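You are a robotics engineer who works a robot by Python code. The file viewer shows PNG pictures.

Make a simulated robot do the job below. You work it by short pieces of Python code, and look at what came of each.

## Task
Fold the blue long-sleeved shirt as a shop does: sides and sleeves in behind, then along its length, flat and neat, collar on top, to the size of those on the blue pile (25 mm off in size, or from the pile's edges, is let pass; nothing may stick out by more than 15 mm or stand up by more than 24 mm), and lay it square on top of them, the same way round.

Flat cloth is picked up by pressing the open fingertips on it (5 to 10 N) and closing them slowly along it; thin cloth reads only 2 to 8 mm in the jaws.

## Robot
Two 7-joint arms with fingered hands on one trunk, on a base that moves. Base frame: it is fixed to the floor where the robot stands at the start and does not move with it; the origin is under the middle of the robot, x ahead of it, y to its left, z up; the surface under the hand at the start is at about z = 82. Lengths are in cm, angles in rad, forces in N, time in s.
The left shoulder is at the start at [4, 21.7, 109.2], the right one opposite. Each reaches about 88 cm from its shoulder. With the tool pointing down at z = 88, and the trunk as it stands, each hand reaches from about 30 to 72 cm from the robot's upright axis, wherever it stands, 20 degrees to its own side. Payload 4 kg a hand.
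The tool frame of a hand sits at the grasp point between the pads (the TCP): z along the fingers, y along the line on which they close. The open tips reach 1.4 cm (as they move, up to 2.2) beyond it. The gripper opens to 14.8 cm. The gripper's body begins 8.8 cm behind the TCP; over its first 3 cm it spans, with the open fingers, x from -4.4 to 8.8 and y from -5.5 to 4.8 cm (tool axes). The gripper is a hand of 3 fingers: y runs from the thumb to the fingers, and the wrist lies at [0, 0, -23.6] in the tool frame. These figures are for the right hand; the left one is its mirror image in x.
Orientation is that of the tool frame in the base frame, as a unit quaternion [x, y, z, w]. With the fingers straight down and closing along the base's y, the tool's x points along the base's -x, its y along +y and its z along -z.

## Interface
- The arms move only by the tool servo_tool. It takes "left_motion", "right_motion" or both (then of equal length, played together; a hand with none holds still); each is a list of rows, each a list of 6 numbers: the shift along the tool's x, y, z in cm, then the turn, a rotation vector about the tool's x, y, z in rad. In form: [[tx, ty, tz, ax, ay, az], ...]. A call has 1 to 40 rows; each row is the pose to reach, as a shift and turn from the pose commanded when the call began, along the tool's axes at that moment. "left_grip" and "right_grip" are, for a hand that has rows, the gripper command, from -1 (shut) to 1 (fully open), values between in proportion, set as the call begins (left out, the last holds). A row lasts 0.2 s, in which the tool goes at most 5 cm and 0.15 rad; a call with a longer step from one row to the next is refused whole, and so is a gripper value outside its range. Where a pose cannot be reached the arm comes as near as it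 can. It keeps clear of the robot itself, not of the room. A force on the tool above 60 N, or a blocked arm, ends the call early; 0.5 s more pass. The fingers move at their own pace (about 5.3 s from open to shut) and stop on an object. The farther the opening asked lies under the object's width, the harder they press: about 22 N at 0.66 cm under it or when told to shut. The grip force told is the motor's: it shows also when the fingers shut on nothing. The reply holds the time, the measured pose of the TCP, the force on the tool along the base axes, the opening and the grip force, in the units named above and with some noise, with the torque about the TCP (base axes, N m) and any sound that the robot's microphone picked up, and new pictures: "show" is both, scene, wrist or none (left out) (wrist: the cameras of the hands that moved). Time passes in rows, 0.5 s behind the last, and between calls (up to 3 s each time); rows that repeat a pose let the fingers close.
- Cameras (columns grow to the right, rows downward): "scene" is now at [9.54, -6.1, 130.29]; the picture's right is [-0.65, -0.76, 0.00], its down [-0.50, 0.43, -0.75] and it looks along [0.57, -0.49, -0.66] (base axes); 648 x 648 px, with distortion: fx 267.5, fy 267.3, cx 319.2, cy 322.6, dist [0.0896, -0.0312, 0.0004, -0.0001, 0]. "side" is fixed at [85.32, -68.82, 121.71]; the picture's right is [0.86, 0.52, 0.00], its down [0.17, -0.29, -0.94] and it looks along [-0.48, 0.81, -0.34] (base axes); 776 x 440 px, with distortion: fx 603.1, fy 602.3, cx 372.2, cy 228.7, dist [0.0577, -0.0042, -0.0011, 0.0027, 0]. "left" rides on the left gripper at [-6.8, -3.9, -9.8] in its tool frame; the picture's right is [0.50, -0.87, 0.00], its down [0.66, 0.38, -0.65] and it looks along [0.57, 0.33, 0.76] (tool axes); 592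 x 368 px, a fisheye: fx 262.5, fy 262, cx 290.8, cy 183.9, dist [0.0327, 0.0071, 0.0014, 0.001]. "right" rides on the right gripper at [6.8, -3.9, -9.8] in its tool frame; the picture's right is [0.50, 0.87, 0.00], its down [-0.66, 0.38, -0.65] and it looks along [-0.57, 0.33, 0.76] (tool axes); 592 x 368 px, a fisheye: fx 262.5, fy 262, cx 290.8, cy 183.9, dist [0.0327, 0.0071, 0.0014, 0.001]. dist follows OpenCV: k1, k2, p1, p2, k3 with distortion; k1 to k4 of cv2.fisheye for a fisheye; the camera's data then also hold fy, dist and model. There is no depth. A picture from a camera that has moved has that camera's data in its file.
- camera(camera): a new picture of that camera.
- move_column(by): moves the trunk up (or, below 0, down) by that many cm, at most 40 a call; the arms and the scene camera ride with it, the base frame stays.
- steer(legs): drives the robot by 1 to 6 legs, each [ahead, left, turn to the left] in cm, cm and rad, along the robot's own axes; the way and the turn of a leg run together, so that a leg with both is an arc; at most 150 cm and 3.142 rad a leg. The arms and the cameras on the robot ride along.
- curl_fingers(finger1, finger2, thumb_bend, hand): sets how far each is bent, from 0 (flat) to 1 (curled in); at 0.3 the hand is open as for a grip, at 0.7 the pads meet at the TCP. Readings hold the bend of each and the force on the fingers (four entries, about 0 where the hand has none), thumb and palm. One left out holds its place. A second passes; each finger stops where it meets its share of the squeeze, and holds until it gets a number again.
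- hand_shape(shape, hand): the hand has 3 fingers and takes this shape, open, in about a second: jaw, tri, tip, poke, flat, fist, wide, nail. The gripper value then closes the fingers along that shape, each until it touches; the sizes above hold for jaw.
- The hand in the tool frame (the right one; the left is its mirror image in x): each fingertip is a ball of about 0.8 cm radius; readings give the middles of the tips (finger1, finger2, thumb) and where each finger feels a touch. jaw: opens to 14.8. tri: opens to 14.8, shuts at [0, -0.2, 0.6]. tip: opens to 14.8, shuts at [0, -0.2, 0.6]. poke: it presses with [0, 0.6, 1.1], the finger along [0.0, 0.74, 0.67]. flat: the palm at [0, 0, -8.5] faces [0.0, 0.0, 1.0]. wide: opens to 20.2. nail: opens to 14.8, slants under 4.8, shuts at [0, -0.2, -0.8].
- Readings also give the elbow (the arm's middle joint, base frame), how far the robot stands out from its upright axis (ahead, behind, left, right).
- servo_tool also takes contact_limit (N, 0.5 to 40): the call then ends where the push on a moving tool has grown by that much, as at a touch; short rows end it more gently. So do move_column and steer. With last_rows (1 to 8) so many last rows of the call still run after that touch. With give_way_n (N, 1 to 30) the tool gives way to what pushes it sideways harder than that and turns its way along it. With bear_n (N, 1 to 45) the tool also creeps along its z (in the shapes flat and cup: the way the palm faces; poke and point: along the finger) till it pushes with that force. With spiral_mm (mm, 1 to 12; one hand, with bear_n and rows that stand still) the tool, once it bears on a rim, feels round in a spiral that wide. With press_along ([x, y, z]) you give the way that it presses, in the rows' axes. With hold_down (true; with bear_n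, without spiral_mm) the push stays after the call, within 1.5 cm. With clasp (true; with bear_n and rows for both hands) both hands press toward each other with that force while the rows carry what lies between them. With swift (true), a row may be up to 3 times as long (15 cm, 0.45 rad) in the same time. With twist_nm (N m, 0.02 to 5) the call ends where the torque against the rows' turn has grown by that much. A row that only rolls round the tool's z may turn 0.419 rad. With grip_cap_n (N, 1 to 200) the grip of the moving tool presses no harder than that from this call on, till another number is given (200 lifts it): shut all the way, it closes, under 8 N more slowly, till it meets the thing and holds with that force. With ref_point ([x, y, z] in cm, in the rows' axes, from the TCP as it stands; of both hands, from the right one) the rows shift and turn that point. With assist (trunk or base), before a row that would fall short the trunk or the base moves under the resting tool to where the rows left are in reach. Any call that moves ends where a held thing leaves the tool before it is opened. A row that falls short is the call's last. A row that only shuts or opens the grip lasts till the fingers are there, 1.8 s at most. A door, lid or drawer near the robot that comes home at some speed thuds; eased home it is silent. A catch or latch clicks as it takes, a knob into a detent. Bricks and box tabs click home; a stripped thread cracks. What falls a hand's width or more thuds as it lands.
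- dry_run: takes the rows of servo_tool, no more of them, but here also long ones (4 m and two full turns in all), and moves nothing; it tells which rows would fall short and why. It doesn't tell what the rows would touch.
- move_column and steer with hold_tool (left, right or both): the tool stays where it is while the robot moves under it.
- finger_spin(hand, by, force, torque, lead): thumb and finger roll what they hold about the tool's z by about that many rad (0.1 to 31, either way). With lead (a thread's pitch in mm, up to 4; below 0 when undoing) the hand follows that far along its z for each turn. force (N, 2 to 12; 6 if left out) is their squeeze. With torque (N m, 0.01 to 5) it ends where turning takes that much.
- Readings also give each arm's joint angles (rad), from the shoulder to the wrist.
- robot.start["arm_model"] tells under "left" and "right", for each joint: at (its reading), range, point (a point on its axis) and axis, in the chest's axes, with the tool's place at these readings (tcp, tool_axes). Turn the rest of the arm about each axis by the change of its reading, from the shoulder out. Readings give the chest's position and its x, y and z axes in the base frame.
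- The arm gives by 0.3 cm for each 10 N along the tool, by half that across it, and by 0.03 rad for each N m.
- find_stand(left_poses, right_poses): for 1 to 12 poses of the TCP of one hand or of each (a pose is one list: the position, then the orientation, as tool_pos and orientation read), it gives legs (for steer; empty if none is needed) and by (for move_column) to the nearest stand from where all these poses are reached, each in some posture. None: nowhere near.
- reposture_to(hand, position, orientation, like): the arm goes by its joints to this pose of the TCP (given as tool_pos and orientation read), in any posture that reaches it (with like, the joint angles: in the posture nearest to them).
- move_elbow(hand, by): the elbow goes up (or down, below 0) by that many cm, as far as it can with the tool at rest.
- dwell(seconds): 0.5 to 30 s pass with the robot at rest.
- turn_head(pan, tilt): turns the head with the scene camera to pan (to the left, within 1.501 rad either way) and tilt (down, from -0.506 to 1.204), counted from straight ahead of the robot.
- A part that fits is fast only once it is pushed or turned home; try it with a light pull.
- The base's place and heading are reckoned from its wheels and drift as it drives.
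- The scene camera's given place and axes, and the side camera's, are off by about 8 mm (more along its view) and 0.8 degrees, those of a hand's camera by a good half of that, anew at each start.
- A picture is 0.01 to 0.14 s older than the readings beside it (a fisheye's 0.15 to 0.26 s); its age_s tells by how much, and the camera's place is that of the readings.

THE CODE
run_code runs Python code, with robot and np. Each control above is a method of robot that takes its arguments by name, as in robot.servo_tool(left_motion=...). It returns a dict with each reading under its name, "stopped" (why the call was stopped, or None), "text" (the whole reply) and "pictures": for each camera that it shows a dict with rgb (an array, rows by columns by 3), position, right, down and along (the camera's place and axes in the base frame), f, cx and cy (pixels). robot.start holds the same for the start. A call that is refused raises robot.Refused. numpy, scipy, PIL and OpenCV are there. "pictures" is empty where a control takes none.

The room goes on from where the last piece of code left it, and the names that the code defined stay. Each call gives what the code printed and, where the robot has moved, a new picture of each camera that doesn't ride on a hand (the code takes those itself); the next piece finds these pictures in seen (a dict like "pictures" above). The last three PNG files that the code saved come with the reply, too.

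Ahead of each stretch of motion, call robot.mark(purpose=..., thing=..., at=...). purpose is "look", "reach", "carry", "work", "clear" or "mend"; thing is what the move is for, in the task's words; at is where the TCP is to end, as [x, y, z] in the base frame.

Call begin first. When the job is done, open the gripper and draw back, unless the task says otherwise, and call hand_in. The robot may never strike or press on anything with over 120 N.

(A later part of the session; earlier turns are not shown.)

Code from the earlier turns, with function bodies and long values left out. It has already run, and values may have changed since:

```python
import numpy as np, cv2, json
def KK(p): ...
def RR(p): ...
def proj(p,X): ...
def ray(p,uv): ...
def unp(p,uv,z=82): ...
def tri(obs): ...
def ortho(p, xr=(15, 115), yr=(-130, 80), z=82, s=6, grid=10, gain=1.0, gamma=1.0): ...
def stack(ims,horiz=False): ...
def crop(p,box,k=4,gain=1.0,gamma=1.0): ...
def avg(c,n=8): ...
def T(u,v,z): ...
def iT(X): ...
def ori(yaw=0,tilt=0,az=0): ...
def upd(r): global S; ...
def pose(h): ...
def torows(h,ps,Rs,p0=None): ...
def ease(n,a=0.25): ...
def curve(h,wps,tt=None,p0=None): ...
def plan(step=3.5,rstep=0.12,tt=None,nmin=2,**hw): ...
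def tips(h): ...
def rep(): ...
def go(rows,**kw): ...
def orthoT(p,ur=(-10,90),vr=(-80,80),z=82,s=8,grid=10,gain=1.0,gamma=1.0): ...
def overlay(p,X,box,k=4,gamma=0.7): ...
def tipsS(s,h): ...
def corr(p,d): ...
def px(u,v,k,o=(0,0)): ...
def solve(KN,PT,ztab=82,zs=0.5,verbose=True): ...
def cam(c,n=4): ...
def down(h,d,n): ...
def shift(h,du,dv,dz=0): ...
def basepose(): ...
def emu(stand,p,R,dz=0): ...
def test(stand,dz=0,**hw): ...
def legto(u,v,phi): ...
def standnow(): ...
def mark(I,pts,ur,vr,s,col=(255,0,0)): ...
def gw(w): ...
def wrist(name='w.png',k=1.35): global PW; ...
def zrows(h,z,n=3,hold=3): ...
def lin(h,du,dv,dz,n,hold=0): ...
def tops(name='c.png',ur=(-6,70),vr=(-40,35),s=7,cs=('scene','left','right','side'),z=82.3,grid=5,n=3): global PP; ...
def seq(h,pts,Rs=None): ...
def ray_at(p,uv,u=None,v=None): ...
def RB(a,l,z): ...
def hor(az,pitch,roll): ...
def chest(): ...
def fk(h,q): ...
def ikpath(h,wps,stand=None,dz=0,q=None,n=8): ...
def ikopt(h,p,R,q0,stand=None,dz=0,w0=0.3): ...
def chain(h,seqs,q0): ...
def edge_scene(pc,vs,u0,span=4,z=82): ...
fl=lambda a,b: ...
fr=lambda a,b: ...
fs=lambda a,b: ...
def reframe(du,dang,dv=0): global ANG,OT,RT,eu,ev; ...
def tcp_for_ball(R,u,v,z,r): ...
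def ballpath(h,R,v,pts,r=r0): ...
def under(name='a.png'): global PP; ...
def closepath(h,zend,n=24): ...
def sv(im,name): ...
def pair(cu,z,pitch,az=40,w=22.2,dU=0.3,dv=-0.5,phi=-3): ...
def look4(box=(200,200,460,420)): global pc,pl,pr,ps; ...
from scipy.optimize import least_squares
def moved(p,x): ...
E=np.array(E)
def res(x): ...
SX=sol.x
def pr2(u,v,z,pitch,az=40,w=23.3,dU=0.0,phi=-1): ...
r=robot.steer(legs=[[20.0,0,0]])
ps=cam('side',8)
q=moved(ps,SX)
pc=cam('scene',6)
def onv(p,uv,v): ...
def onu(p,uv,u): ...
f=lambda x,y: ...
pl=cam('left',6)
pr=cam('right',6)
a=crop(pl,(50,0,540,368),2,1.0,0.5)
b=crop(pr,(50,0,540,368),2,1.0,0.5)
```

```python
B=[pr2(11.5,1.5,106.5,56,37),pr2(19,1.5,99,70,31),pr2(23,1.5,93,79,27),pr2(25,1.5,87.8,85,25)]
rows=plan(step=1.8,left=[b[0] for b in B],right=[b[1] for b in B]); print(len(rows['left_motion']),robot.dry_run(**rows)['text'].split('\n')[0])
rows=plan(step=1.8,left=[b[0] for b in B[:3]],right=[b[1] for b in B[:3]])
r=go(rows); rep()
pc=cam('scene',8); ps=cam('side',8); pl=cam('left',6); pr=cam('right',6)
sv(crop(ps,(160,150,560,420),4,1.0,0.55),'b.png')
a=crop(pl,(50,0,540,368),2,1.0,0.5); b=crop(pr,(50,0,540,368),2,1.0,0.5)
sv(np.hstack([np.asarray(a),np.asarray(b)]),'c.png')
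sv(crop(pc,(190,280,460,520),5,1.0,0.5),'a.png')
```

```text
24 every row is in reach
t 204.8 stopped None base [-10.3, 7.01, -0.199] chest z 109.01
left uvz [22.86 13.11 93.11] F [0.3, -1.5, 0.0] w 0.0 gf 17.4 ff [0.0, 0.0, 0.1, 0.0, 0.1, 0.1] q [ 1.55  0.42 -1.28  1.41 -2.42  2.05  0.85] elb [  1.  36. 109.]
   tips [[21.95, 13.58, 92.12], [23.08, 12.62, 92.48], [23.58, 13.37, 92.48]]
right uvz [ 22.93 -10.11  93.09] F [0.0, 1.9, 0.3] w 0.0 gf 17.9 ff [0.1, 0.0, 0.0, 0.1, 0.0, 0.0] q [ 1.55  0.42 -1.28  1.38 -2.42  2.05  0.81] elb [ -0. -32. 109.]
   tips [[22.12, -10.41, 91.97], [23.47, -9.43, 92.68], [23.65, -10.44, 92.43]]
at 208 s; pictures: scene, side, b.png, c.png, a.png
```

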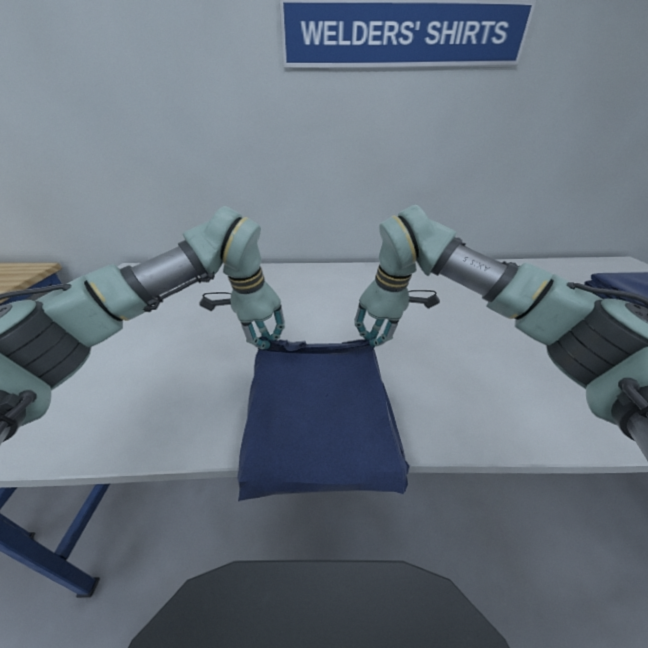

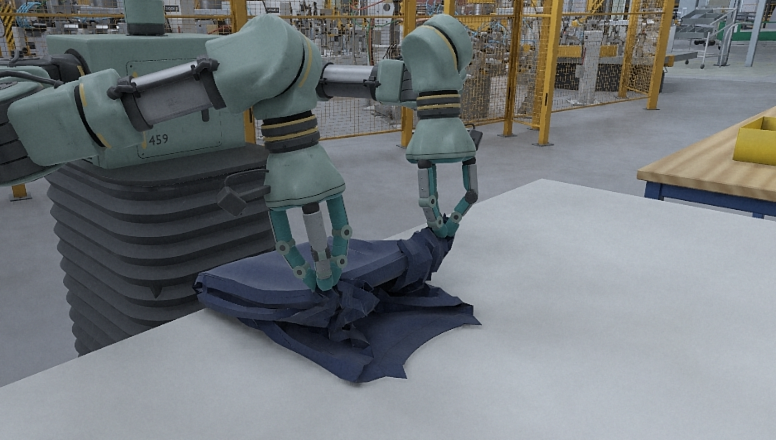

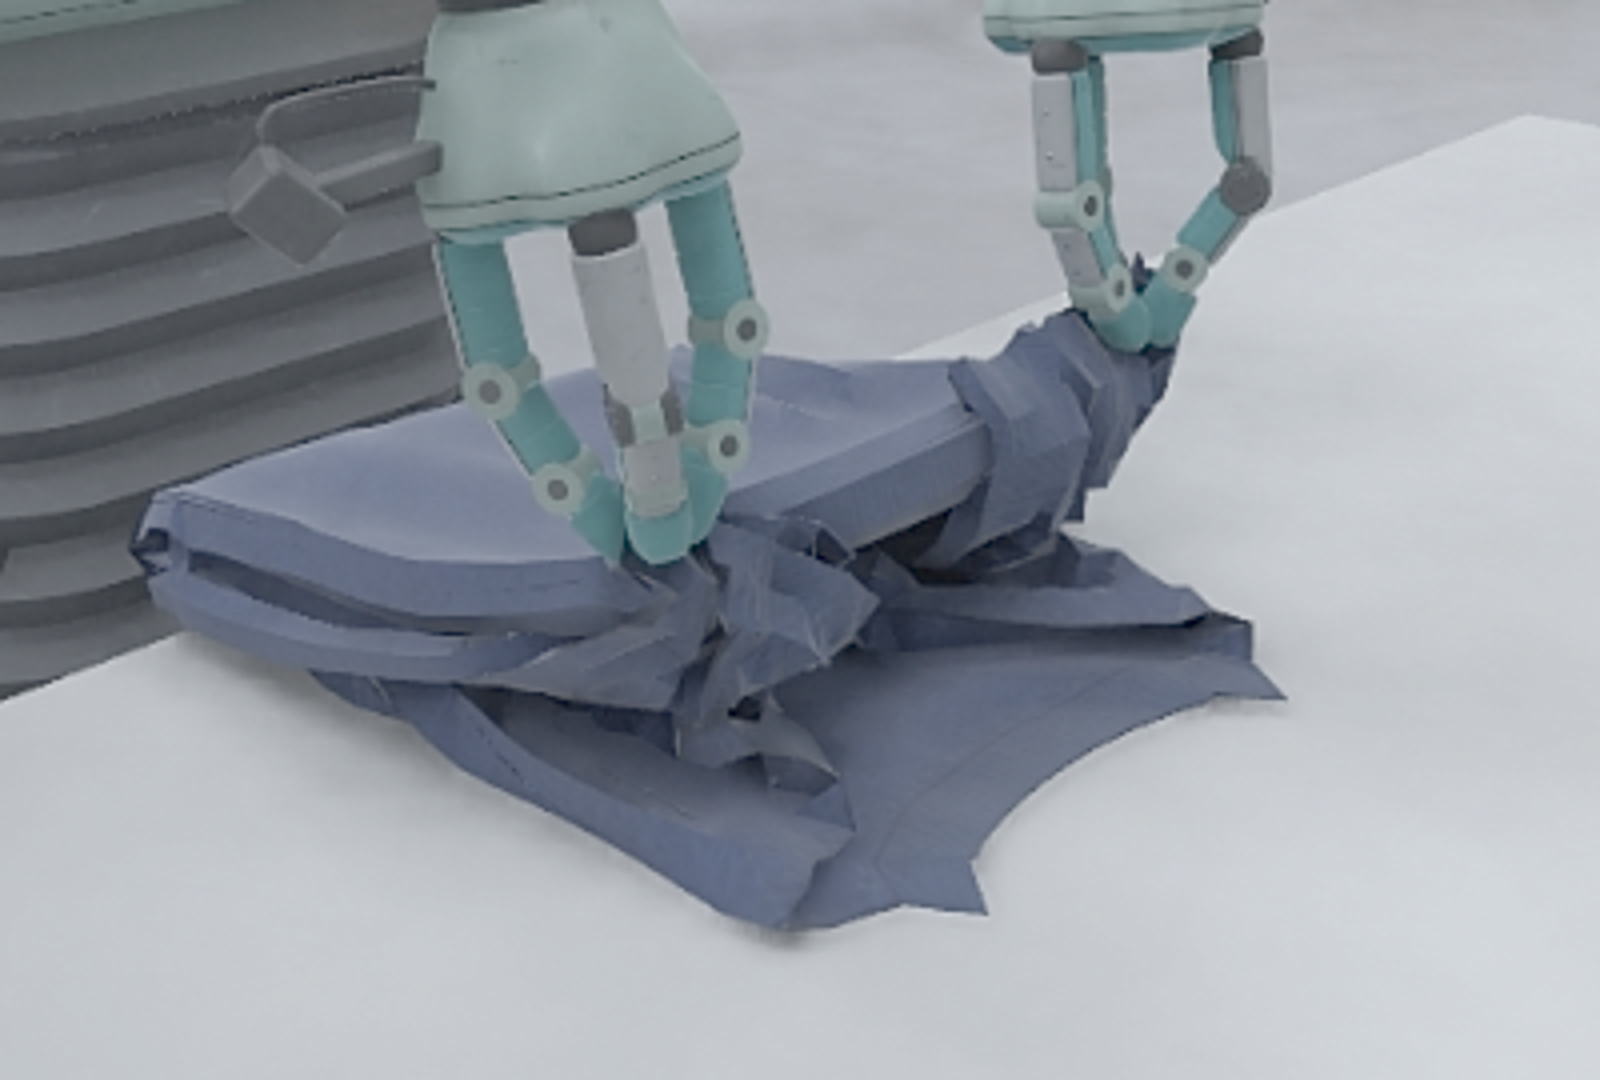

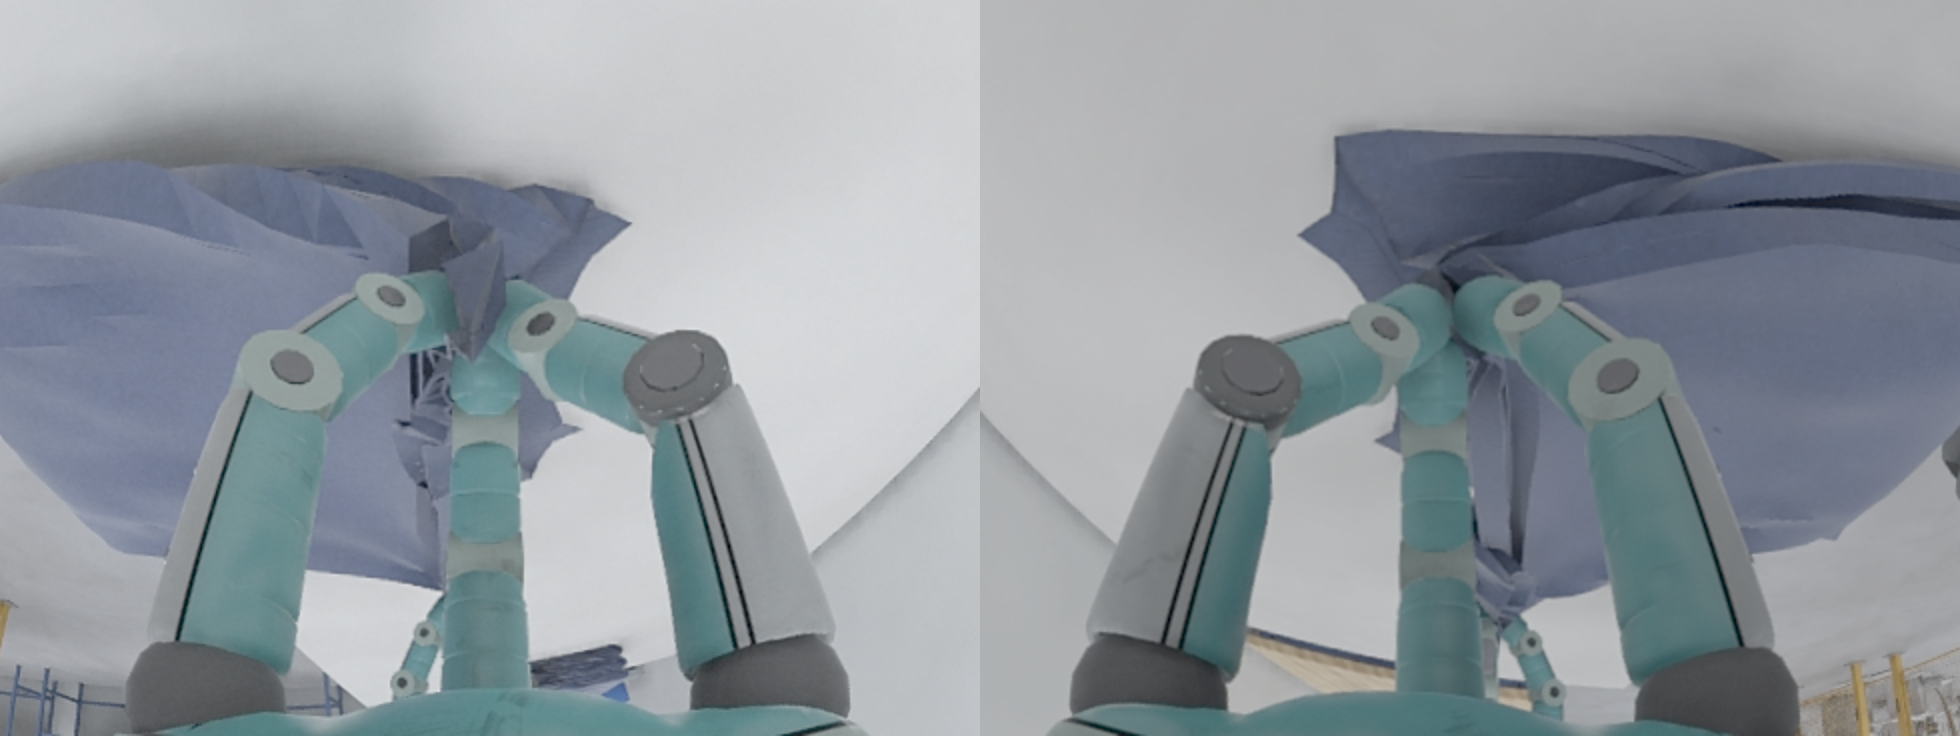

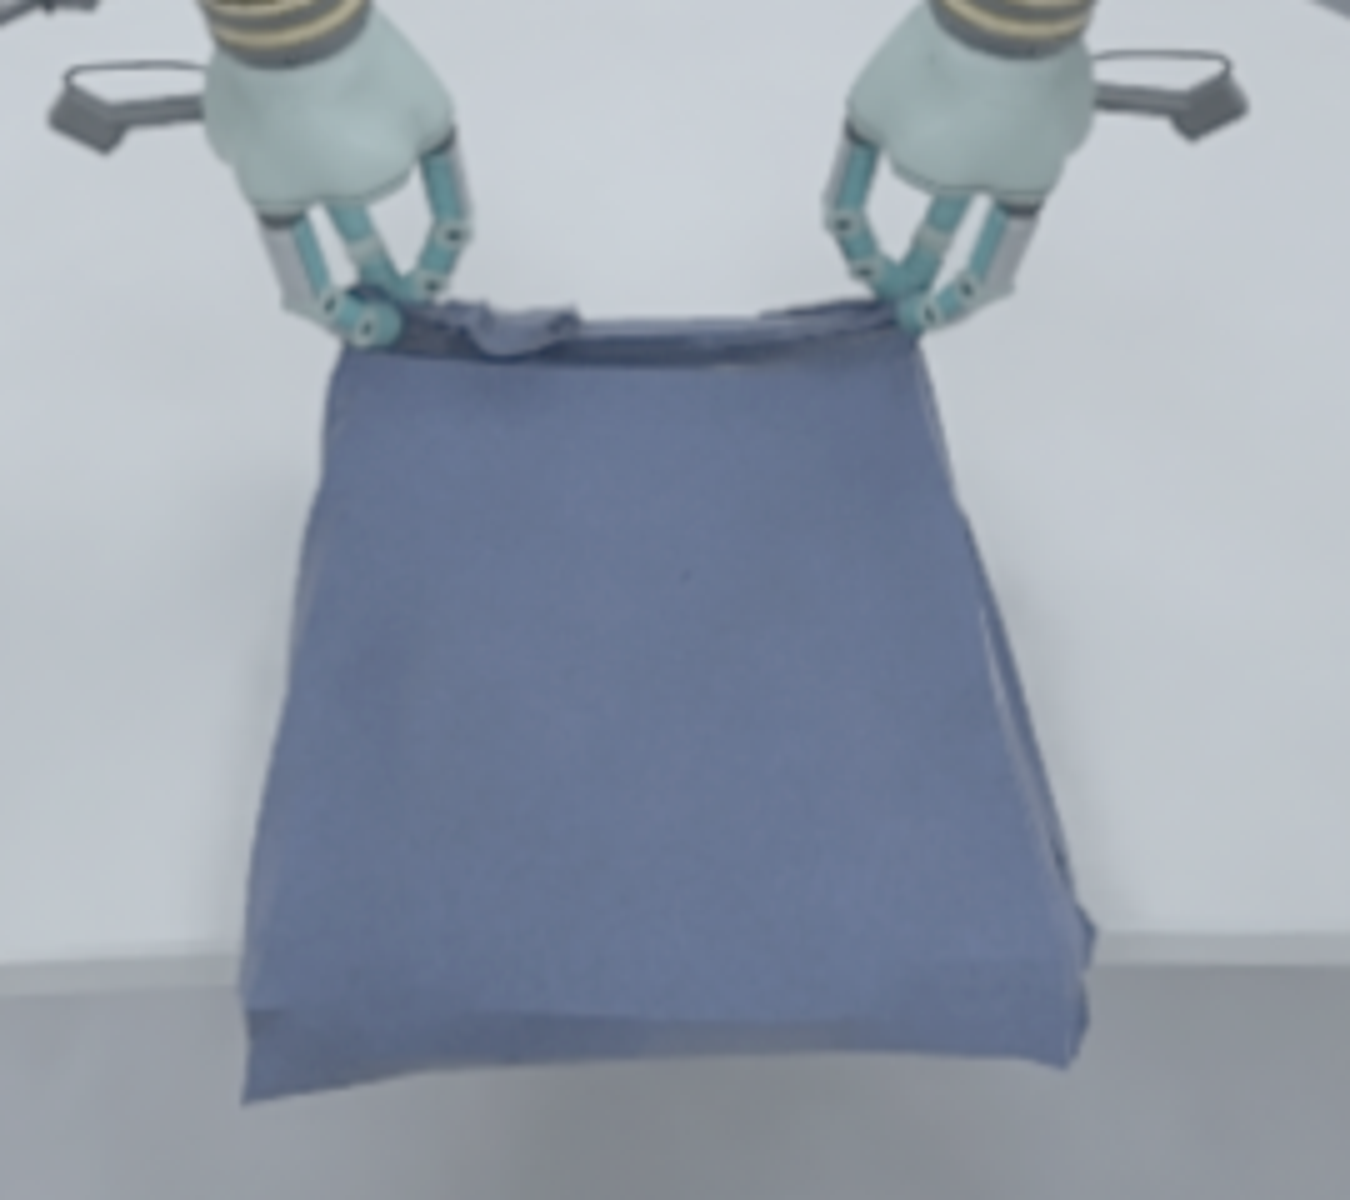

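```python
def edge_scene_fit(pc,xs):
    pass
fs=lambda x,y:(160+x/4,150+y/4); fc=lambda x,y:(190+x/5,280+y/5)
tR=np.array(tips('right')); tL=np.array(tips('left'))
obs=np.array([fs(660,535),fs(1125,325),fs(1160,320)]); X=np.array([tR[2],tL[1],tL[2]])
def res2(x):
    q=moved(ps,x)
    return np.r_[(proj(q,X)-obs).ravel()/1.5, (iT(unp(q,E,82))[:,0]-x[3])/0.3]
sol=least_squares(res2,[*SX,0]); print(sol.x,np.round(sol.fun[:6],1)); SX2=sol.x[:3]
q=moved(ps,SX2)
for n,xy,z in [('Ltip',(1287,698),82.2),('Rtip',(988,914),82.2),('Rcorner',(785,933),82.3),('Lcorner',(1254,657),82.3)]:
    print(n,np.round(iT(unp(q,fs(*xy),z)),1))
for n,xy,v in [('apex',(130,548),-11),('top',(160,492),-10),('bot',(165,615),-11.5),('topmid',(400,560),-10.3)]:
    print(n,onv(q,fs(*xy),v))
for z in (82,84,86):
    print(z,[np.round(iT(unp(pc,fc(*xy),z))[0,:2],1).tolist() for xy in [(243,1104),(430,1072),(700,1055),(1070,1070),(1098,935)]])
print('edge',[np.round(iT(unp(pc,fc(*xy),82))[0,:2],1).tolist() for xy in [(50,962),(220,955),(1150,935),(1330,932)]])
```

```text
[-0.87327486  0.43844644  0.02737165  0.64502157] [-0.6 -0.2  1.3 -0.3 -0.5  0.2]
Ltip [[31.9  9.9 82.2]]
Rtip [[32.7 -6.5 82.2]]
Rcorner [[ 29.3 -11.1  82.3]]
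Lcorner [[29.6 11.4 82.3]]
apex [ -4.1 -11.   83.3]
top [ -3.4 -10.   85.4]
bot [ -1.3 -11.5  81.7]
topmid [ 11.3 -10.3  87.5]
82 [[-4.1, 15.0], [-3.5, 9.3], [-3.2, 0.6], [-3.8, -11.2], [0.3, -13.4]]
84 [[-4.9, 14.5], [-4.3, 9.0], [-4.1, 0.7], [-4.7, -10.6], [-0.7, -12.7]]
86 [[-5.8, 14.0], [-5.2, 8.7], [-5.0, 0.8], [-5.5, -10.0], [-1.7, -12.1]]
edge [[0.4, 22.5], [0.4, 16.9], [0.3, -15.2], [0.4, -21.4]]
at 208 s; pictures: none, as the robot has not moved
```

```python
B=[pr2(25.0,1.6,90.6,83,26,dU=0.3),pr2(26.0,1.6,88.2,85,25,dU=0.3)]
robot.mark(purpose='work',thing='blue shirt: lay the hem on the collar half',at=[float(x) for x in B[1][1][0]])
rows=plan(step=1.0,left=[b[0] for b in B],right=[b[1] for b in B]); print(robot.dry_run(**rows)['text'].split('\n')[0])
r=go(rows); rep()
pc=cam('scene',8); ps=cam('side',8); q=moved(ps,SX2)
sv(crop(ps,(160,150,560,420),4,1.0,0.55),'b.png')
sv(orthoT(pc,(-12,40),(-22,26),84,20,5,1.0,0.55),'a.png')
```

```text
every row is in reach
t 210.5 stopped None base [-10.3, 7.01, -0.199] chest z 109.01
left uvz [26.2  13.27 88.2 ] F [-0.2, -2.0, -0.1] w 0.0 gf 18.0 ff [0.0, 0.1, 0.0, 0.0, 0.0, 0.1] q [ 1.53  0.29 -1.36  1.08 -2.4   2.01  0.72] elb [  2.  32. 108.]
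   tips [[25.09, 13.65, 87.32], [26.37, 12.82, 87.53], [26.84, 13.59, 87.52]]
right uvz [ 25.83 -10.08  88.19] F [0.8, 1.7, 0.6] w 0.0 gf 18.3 ff [0.0, 0.1, 0.0, 0.0, 0.0, 0.0] q [ 1.52  0.3  -1.35  1.07 -2.41  2.01  0.7 ] elb [  1. -27. 108.]
   tips [[24.9, -10.38, 87.17], [26.36, -9.44, 87.7], [26.46, -10.46, 87.47]]
at 211 s; pictures: scene, side, b.png, a.png
```

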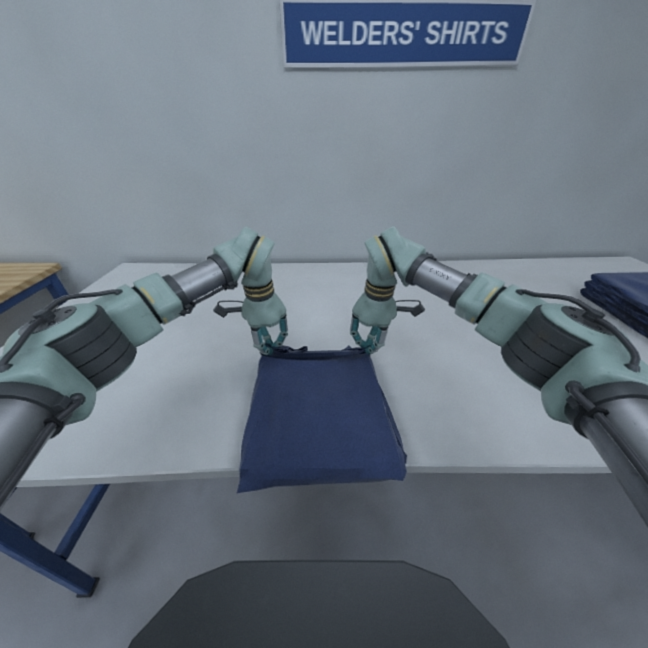

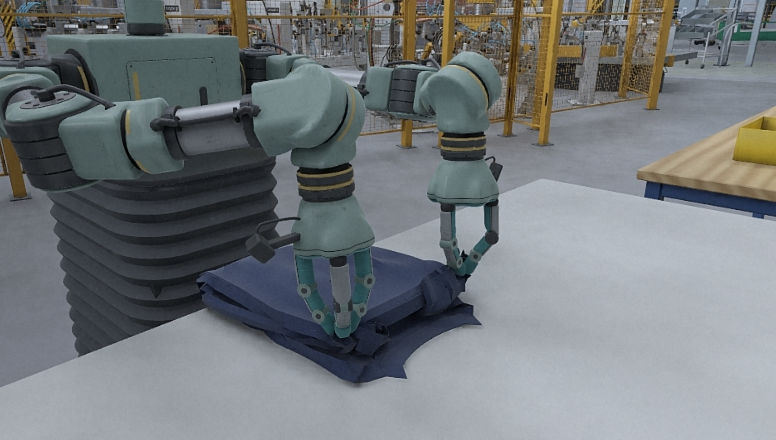

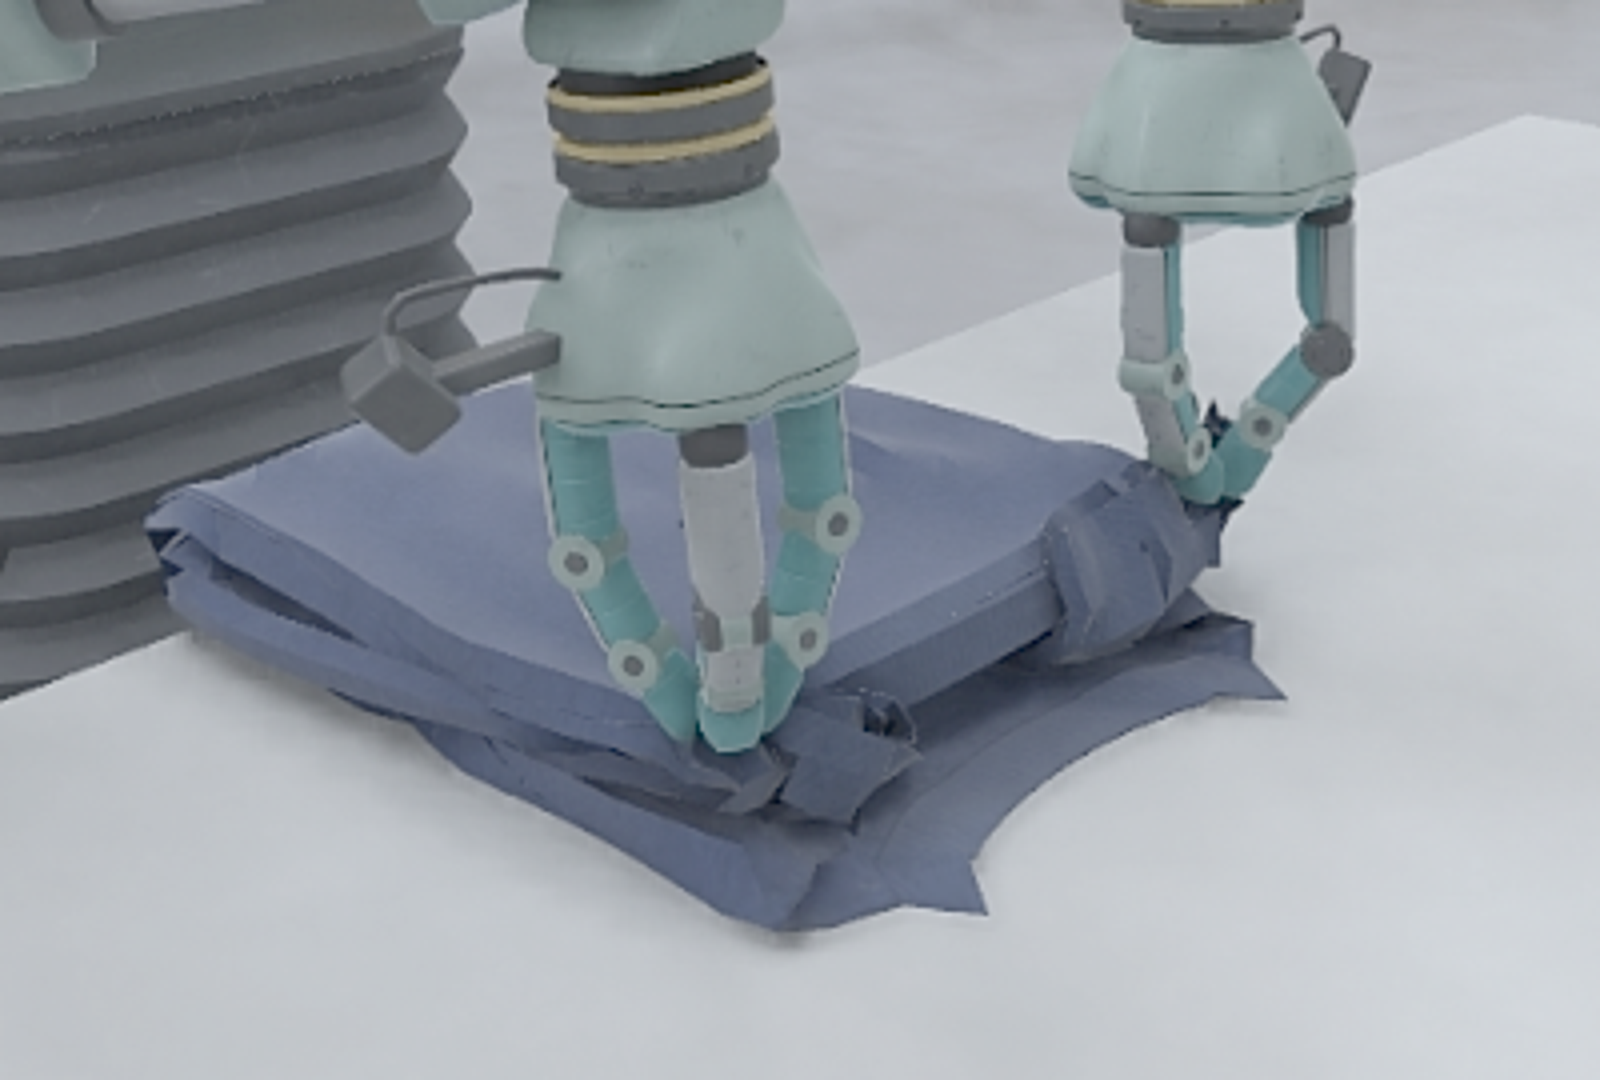

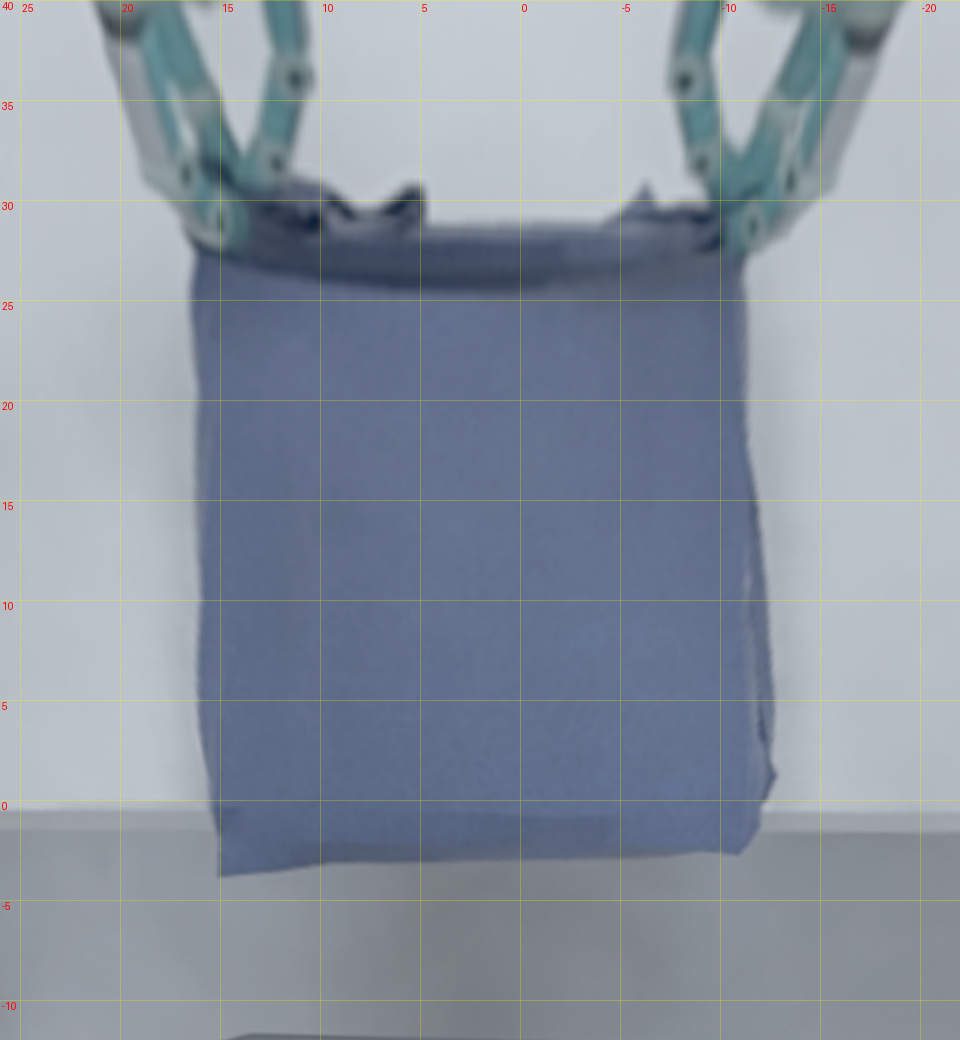

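```python
robot.mark(purpose='clear',thing='hem of the blue shirt',at=[float(x) for x in T(26,-9,94)])
B=[pr2(27.2,1.6,88.8,85,25,w=22.4,dU=0.3),pr2(27.8,1.6,90.5,85,25,w=21.8,dU=0.3),pr2(27.0,1.6,94.5,86,25,w=21,dU=0.3)]
def multi(Bs,ns):
    out={}
    for i,h in enumerate(['left','right']):
        p0,R0=pose(h); ps_=[];Rs=[]
        from scipy.spatial.transform import Slerp,Rotation as Rot
        for b,n in zip(Bs,ns):
            p1,R1=b[i]
            r0=R0 if isinstance(R0,Rot) else Rot.from_matrix(R0); r1=R1 if isinstance(R1,Rot) else Rot.from_matrix(R1)
            sl=Slerp([0,1],Rot.concatenate([r0,r1]))
            for k in range(1,n+1):
                ps_.append(p0+(p1-p0)*k/n); rr=sl(k/n); Rs.append(rr if isinstance(R1,Rot) else rr.as_matrix())
            p0,R0=p1,R1
        out[h+'_motion']=torows(h,ps_,Rs)
    return out
rows=multi(B,[5,3,3]); print(np.round(rows['left_motion'],2)); print(robot.dry_run(**rows)['text'].split('\n')[0], gw(4.0))
```

```text
[[ 0.21 -0.14 -0.1  -0.    0.    0.  ]
 [ 0.43 -0.29 -0.2  -0.    0.    0.  ]
 [ 0.64 -0.43 -0.29 -0.    0.    0.  ]
 [ 0.86 -0.57 -0.39 -0.    0.    0.  ]
 [ 1.07 -0.72 -0.49 -0.    0.    0.  ]
 [ 1.31 -0.85 -1.04 -0.    0.    0.  ]
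 [ 1.54 -0.99 -1.58 -0.    0.    0.  ]
 [ 1.78 -1.12 -2.13 -0.    0.    0.  ]
 [ 1.84 -0.89 -3.47 -0.   -0.    0.  ]
 [ 1.9  -0.65 -4.82 -0.01 -0.01  0.  ]
 [ 1.96 -0.42 -6.16 -0.01 -0.01  0.  ]]
every row is in reach -0.45945945945945954
at 211 s; pictures: scene, side
```

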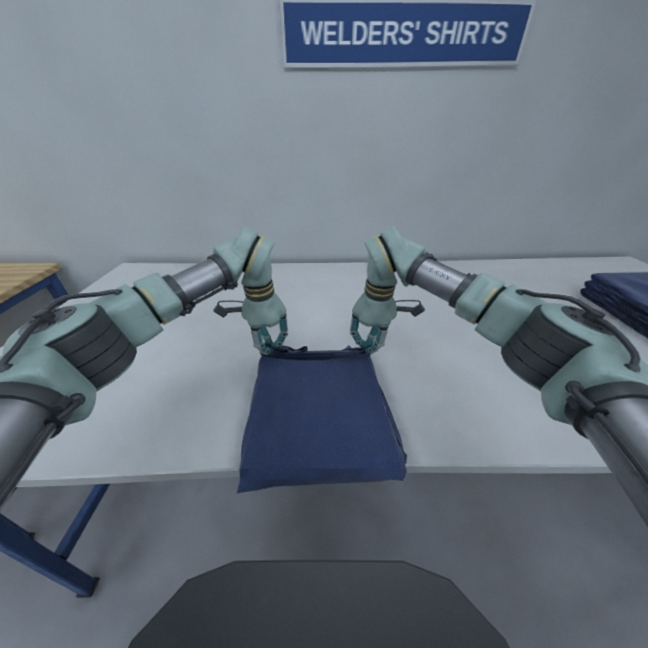

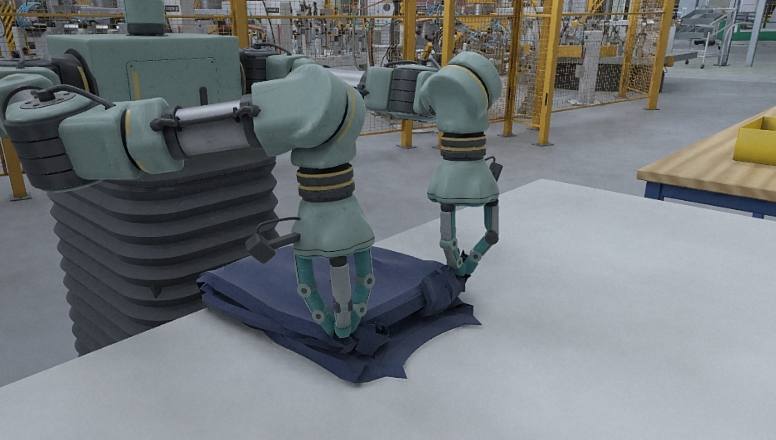

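```python
r=go(rows,left_grip=gw(4.0),right_grip=gw(4.0)); rep()
pc=cam('scene',8); ps=cam('side',8); q=moved(ps,SX2); pl=cam('left',6); pr=cam('right',6)
sv(crop(ps,(160,150,560,420),4,1.0,0.55),'b.png')
sv(orthoT(pc,(-12,40),(-22,26),85,20,5,1.0,0.55),'a.png')
a=crop(pl,(50,0,540,368),2,1.0,0.5); b=crop(pr,(50,0,540,368),2,1.0,0.5)
sv(np.hstack([np.asarray(a),np.asarray(b)]),'c.png')
```

```text
t 214.1 stopped None base [-10.3, 7.01, -0.199] chest z 109.01
left uvz [27.15 12.1  94.49] F [0.1, -0.3, -0.2] w 3.89 gf 0.0 ff [0.0, 0.0, 0.1, 0.0, 0.1, 0.1] q [ 1.67  0.21 -1.41  0.9  -2.35  2.1   0.59] elb [  3.  28. 113.]
   tips [[24.71, 13.32, 93.67], [27.38, 9.31, 93.99], [29.55, 13.69, 93.97]]
right uvz [26.81 -8.88 94.47] F [0.6, 0.9, 0.3] w 4.18 gf 0.0 ff [0.0, 0.0, 0.0, 0.0, 0.0, 0.1] q [ 1.66  0.21 -1.4   0.89 -2.36  2.1   0.57] elb [  1. -24. 113.]
   tips [[24.3, -10.09, 93.73], [27.22, -6.04, 93.99], [29.16, -10.5, 93.97]]
at 214 s; pictures: scene, side, b.png, a.png, c.png
```

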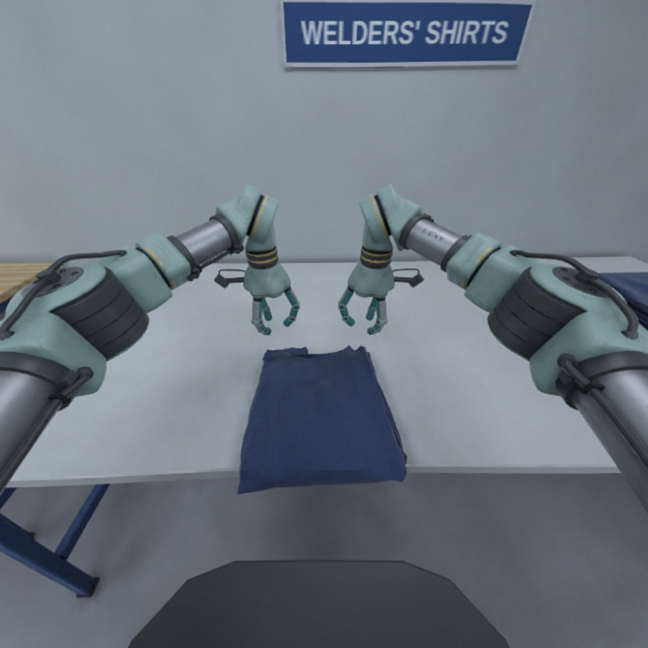

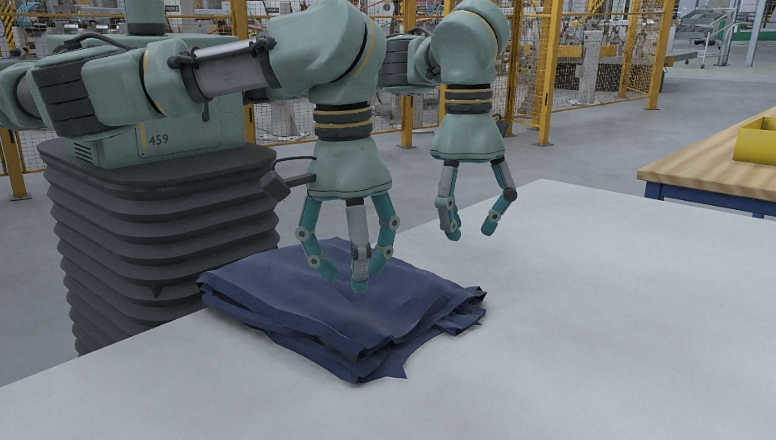

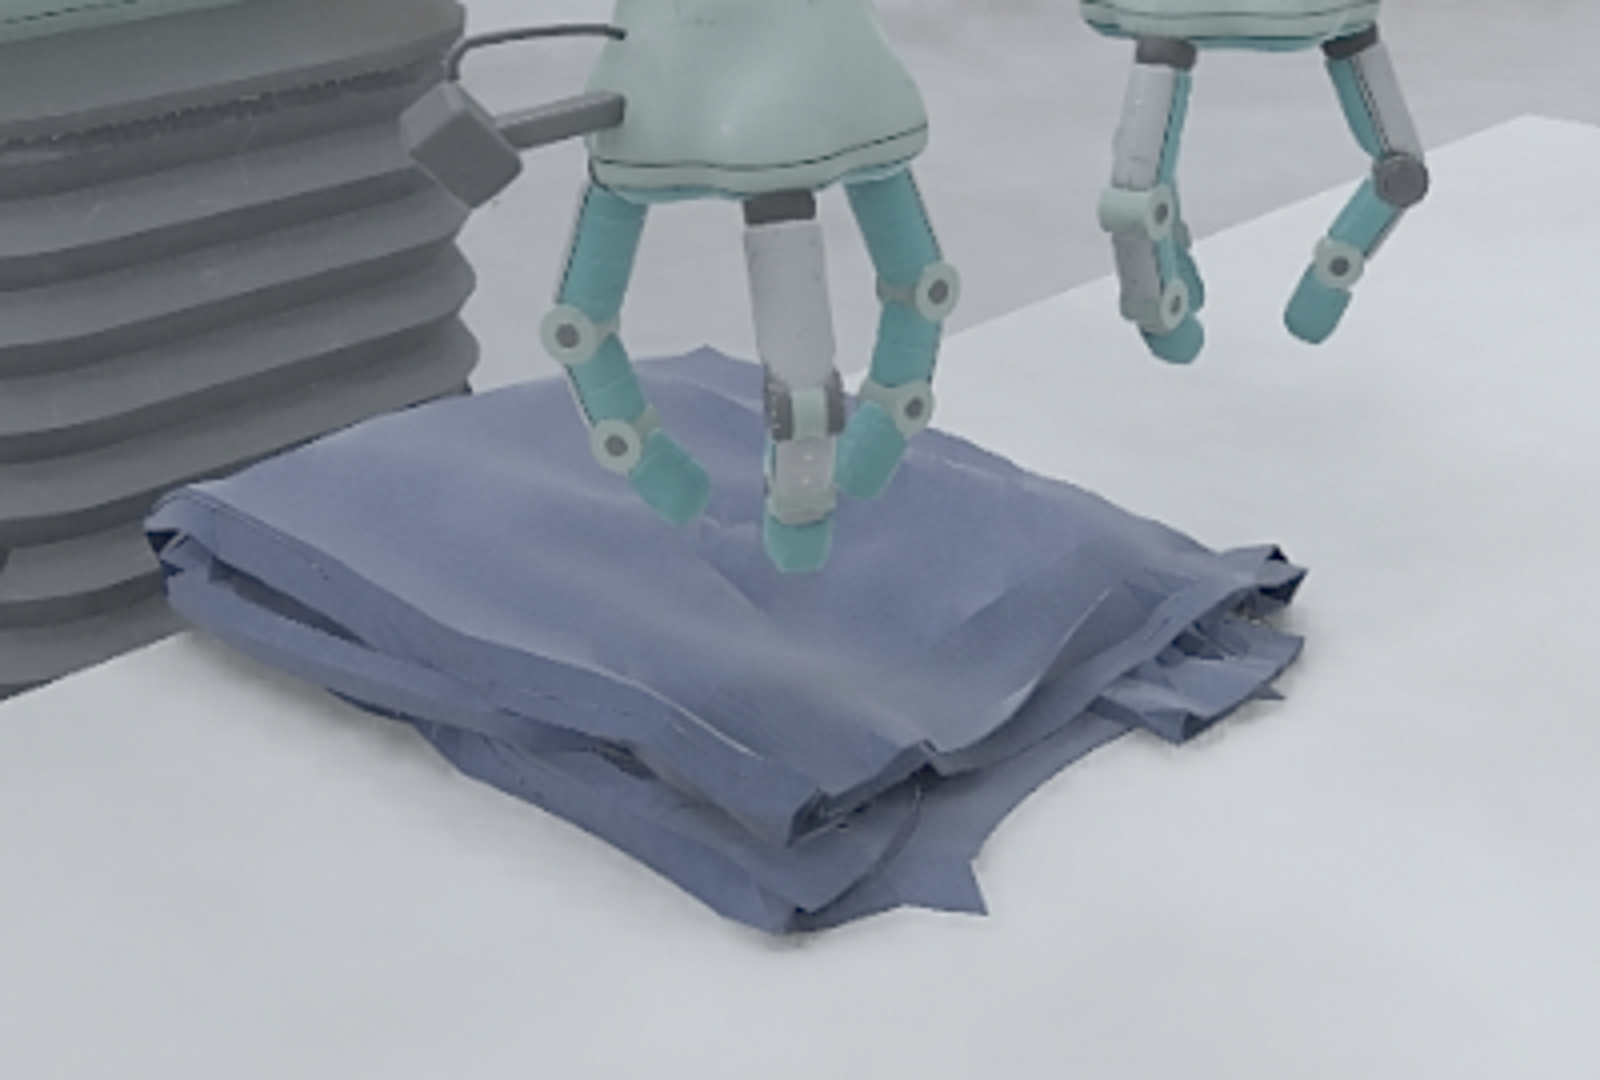

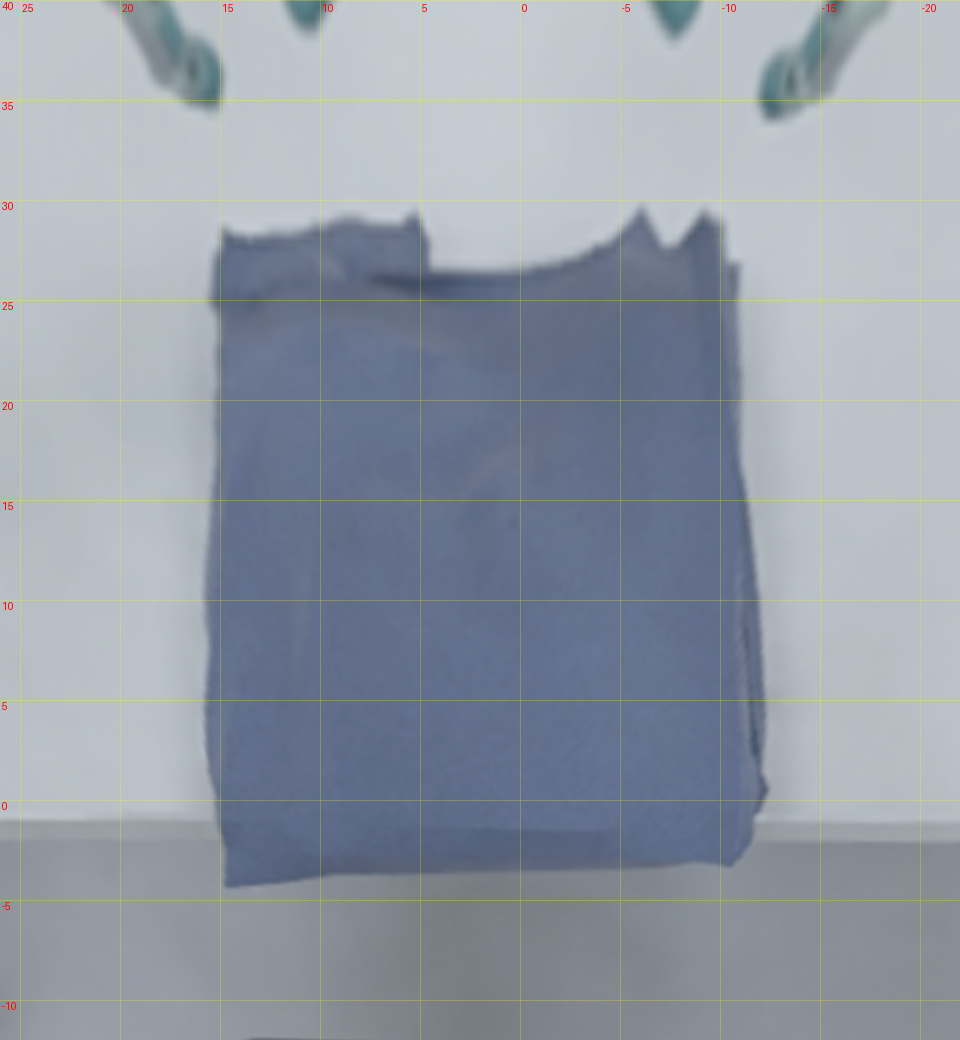

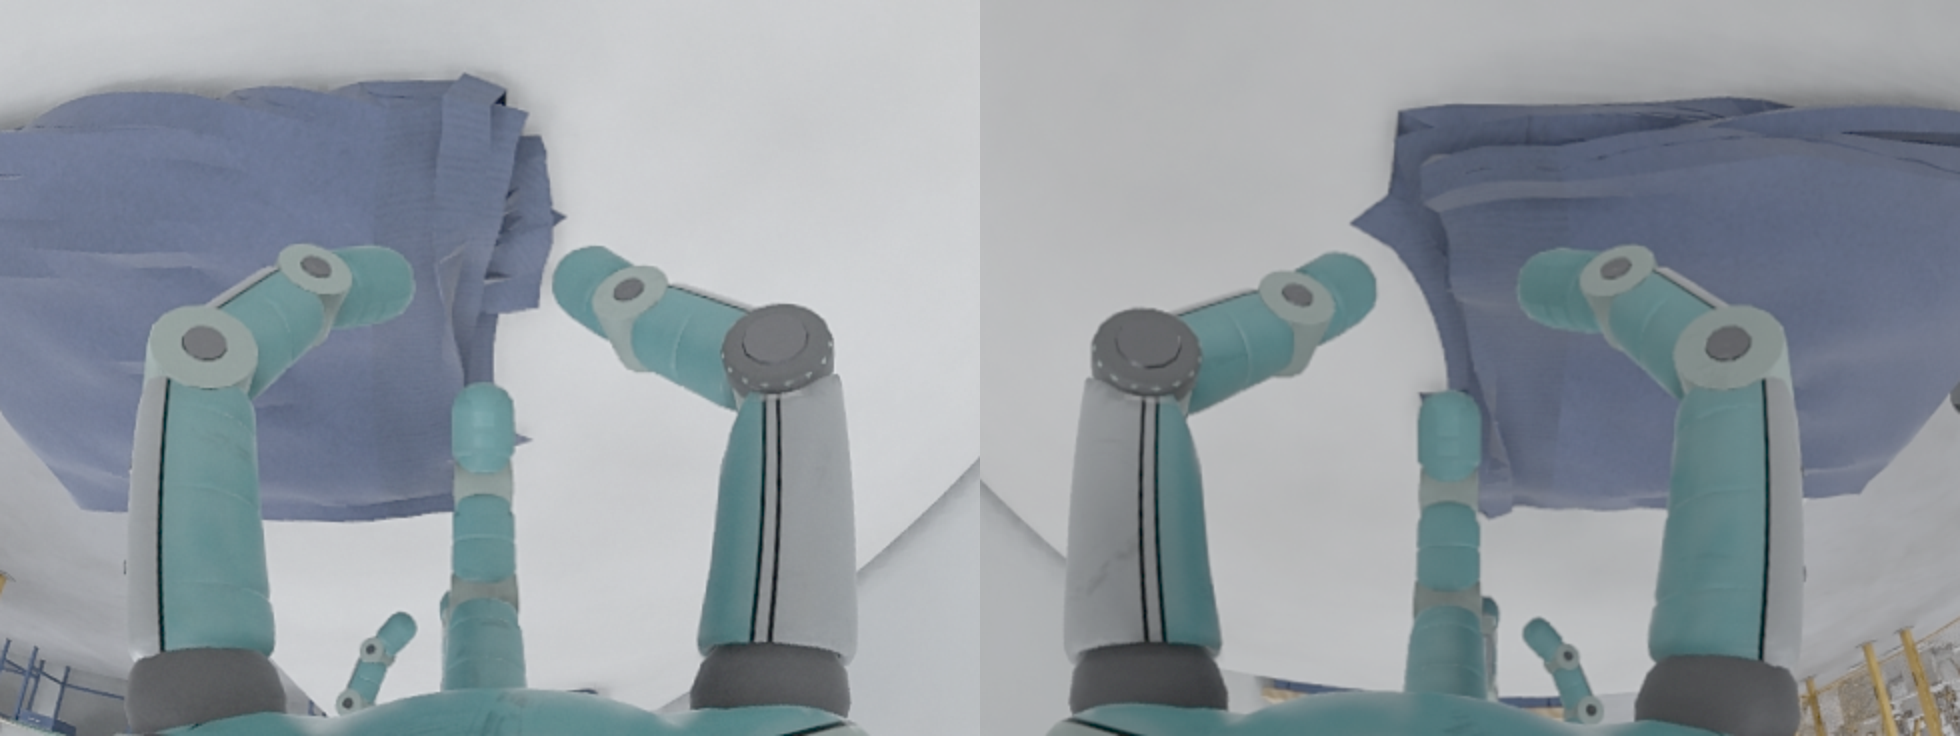

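```python
for n,xy,v in [('apex',(145,525),-10.8),('top0',(190,487),-9.8),('top1',(330,570),-9.5),('top2',(450,628),-9.3),('top3',(630,683),-9.0),('top4',(815,790),-9),
               ('Ltop0',(706,346),14.5),('Ltop1',(930,430),14),('Ltop2',(1080,487),14),('Ltop3',(1215,552),14),('Ltop4',(1278,545),14.5)]:
    print(n,onv(q,fs(*xy),v))
fw=lambda x,y:(50+x/2,y/2)
# triangulate corners
for n,o in [('Lhemcorner',[(q,fs(1278,545)),(pl,fw(466,73))]),('Lcuff corner',[(q,fs(1180,743)),(pl,fw(538,308))]),('Rhemcorner',[(q,fs(815,790)),(pr,fw(1425-980,165))]),('Lfoldcorner',[(q,fs(706,346)),(pr,fw(1918-980,491)),(pc,(237.5,493.5))]),('Rtip',[(q,fs(988,914)),(pr,fw(1350-980,223))])]:
    t=tri(o); print(n,t if not isinstance(t,np.ndarray) else np.round(iT(t),1))
for xy in [(440,402),(550,375),(300,440)]: print('fold top',onu(q,fs(*xy),-0.8),onu(q,fs(*xy),1.0))
```

```text
apex [ -3.3 -10.8  84.4]
top0 [-1.7 -9.8 86. ]
top1 [ 6.2 -9.5 85.2]
top2 [12.4 -9.3 85.1]
top3 [20.7 -9.  86.1]
top4 [28.4 -9.  85.5]
Ltop0 [-0.4 14.5 85.1]
Ltop1 [12.7 14.  85.1]
Ltop2 [20.  14.  84.9]
Ltop3 [26.1 14.  84.2]
Ltop4 [28.3 14.5 85. ]
Lhemcorner (array([56.2528741 ,  8.4704052 , 84.00108208]), [array([-1.3, -0.2]), array([ 2.1, -1.1])])
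Lcuff corner (array([58.44497083, -4.00645337, 82.60060503]), [array([-0.8, -0.2]), array([ 0.8, -0.4])])
Rhemcorner (array([ 52.98455423, -17.38714704,  85.51549338]), [array([-4.6,  2.3]), array([-3.2,  6.8])])
Lfoldcorner (array([25.38347932, 12.72953966, 85.08665306]), [array([-12.8,  -5.7]), array([-13.5,  -1.1]), array([-2.6, -1.6])])
Rtip (array([ 57.77375323, -14.97701482,  82.13785404]), [array([-0.4,  0.3]), array([-0.2,  0.5])])
fold top [-0.8  0.7 86.5] [ 1.  -0.6 87.4]
fold top [-0.8  6.2 86. ] [ 1.   4.7 86.9]
fold top [-0.8 -5.7 86.8] [ 1.  -6.9 87.7]
at 214 s; pictures: none, as the robot has not moved
```

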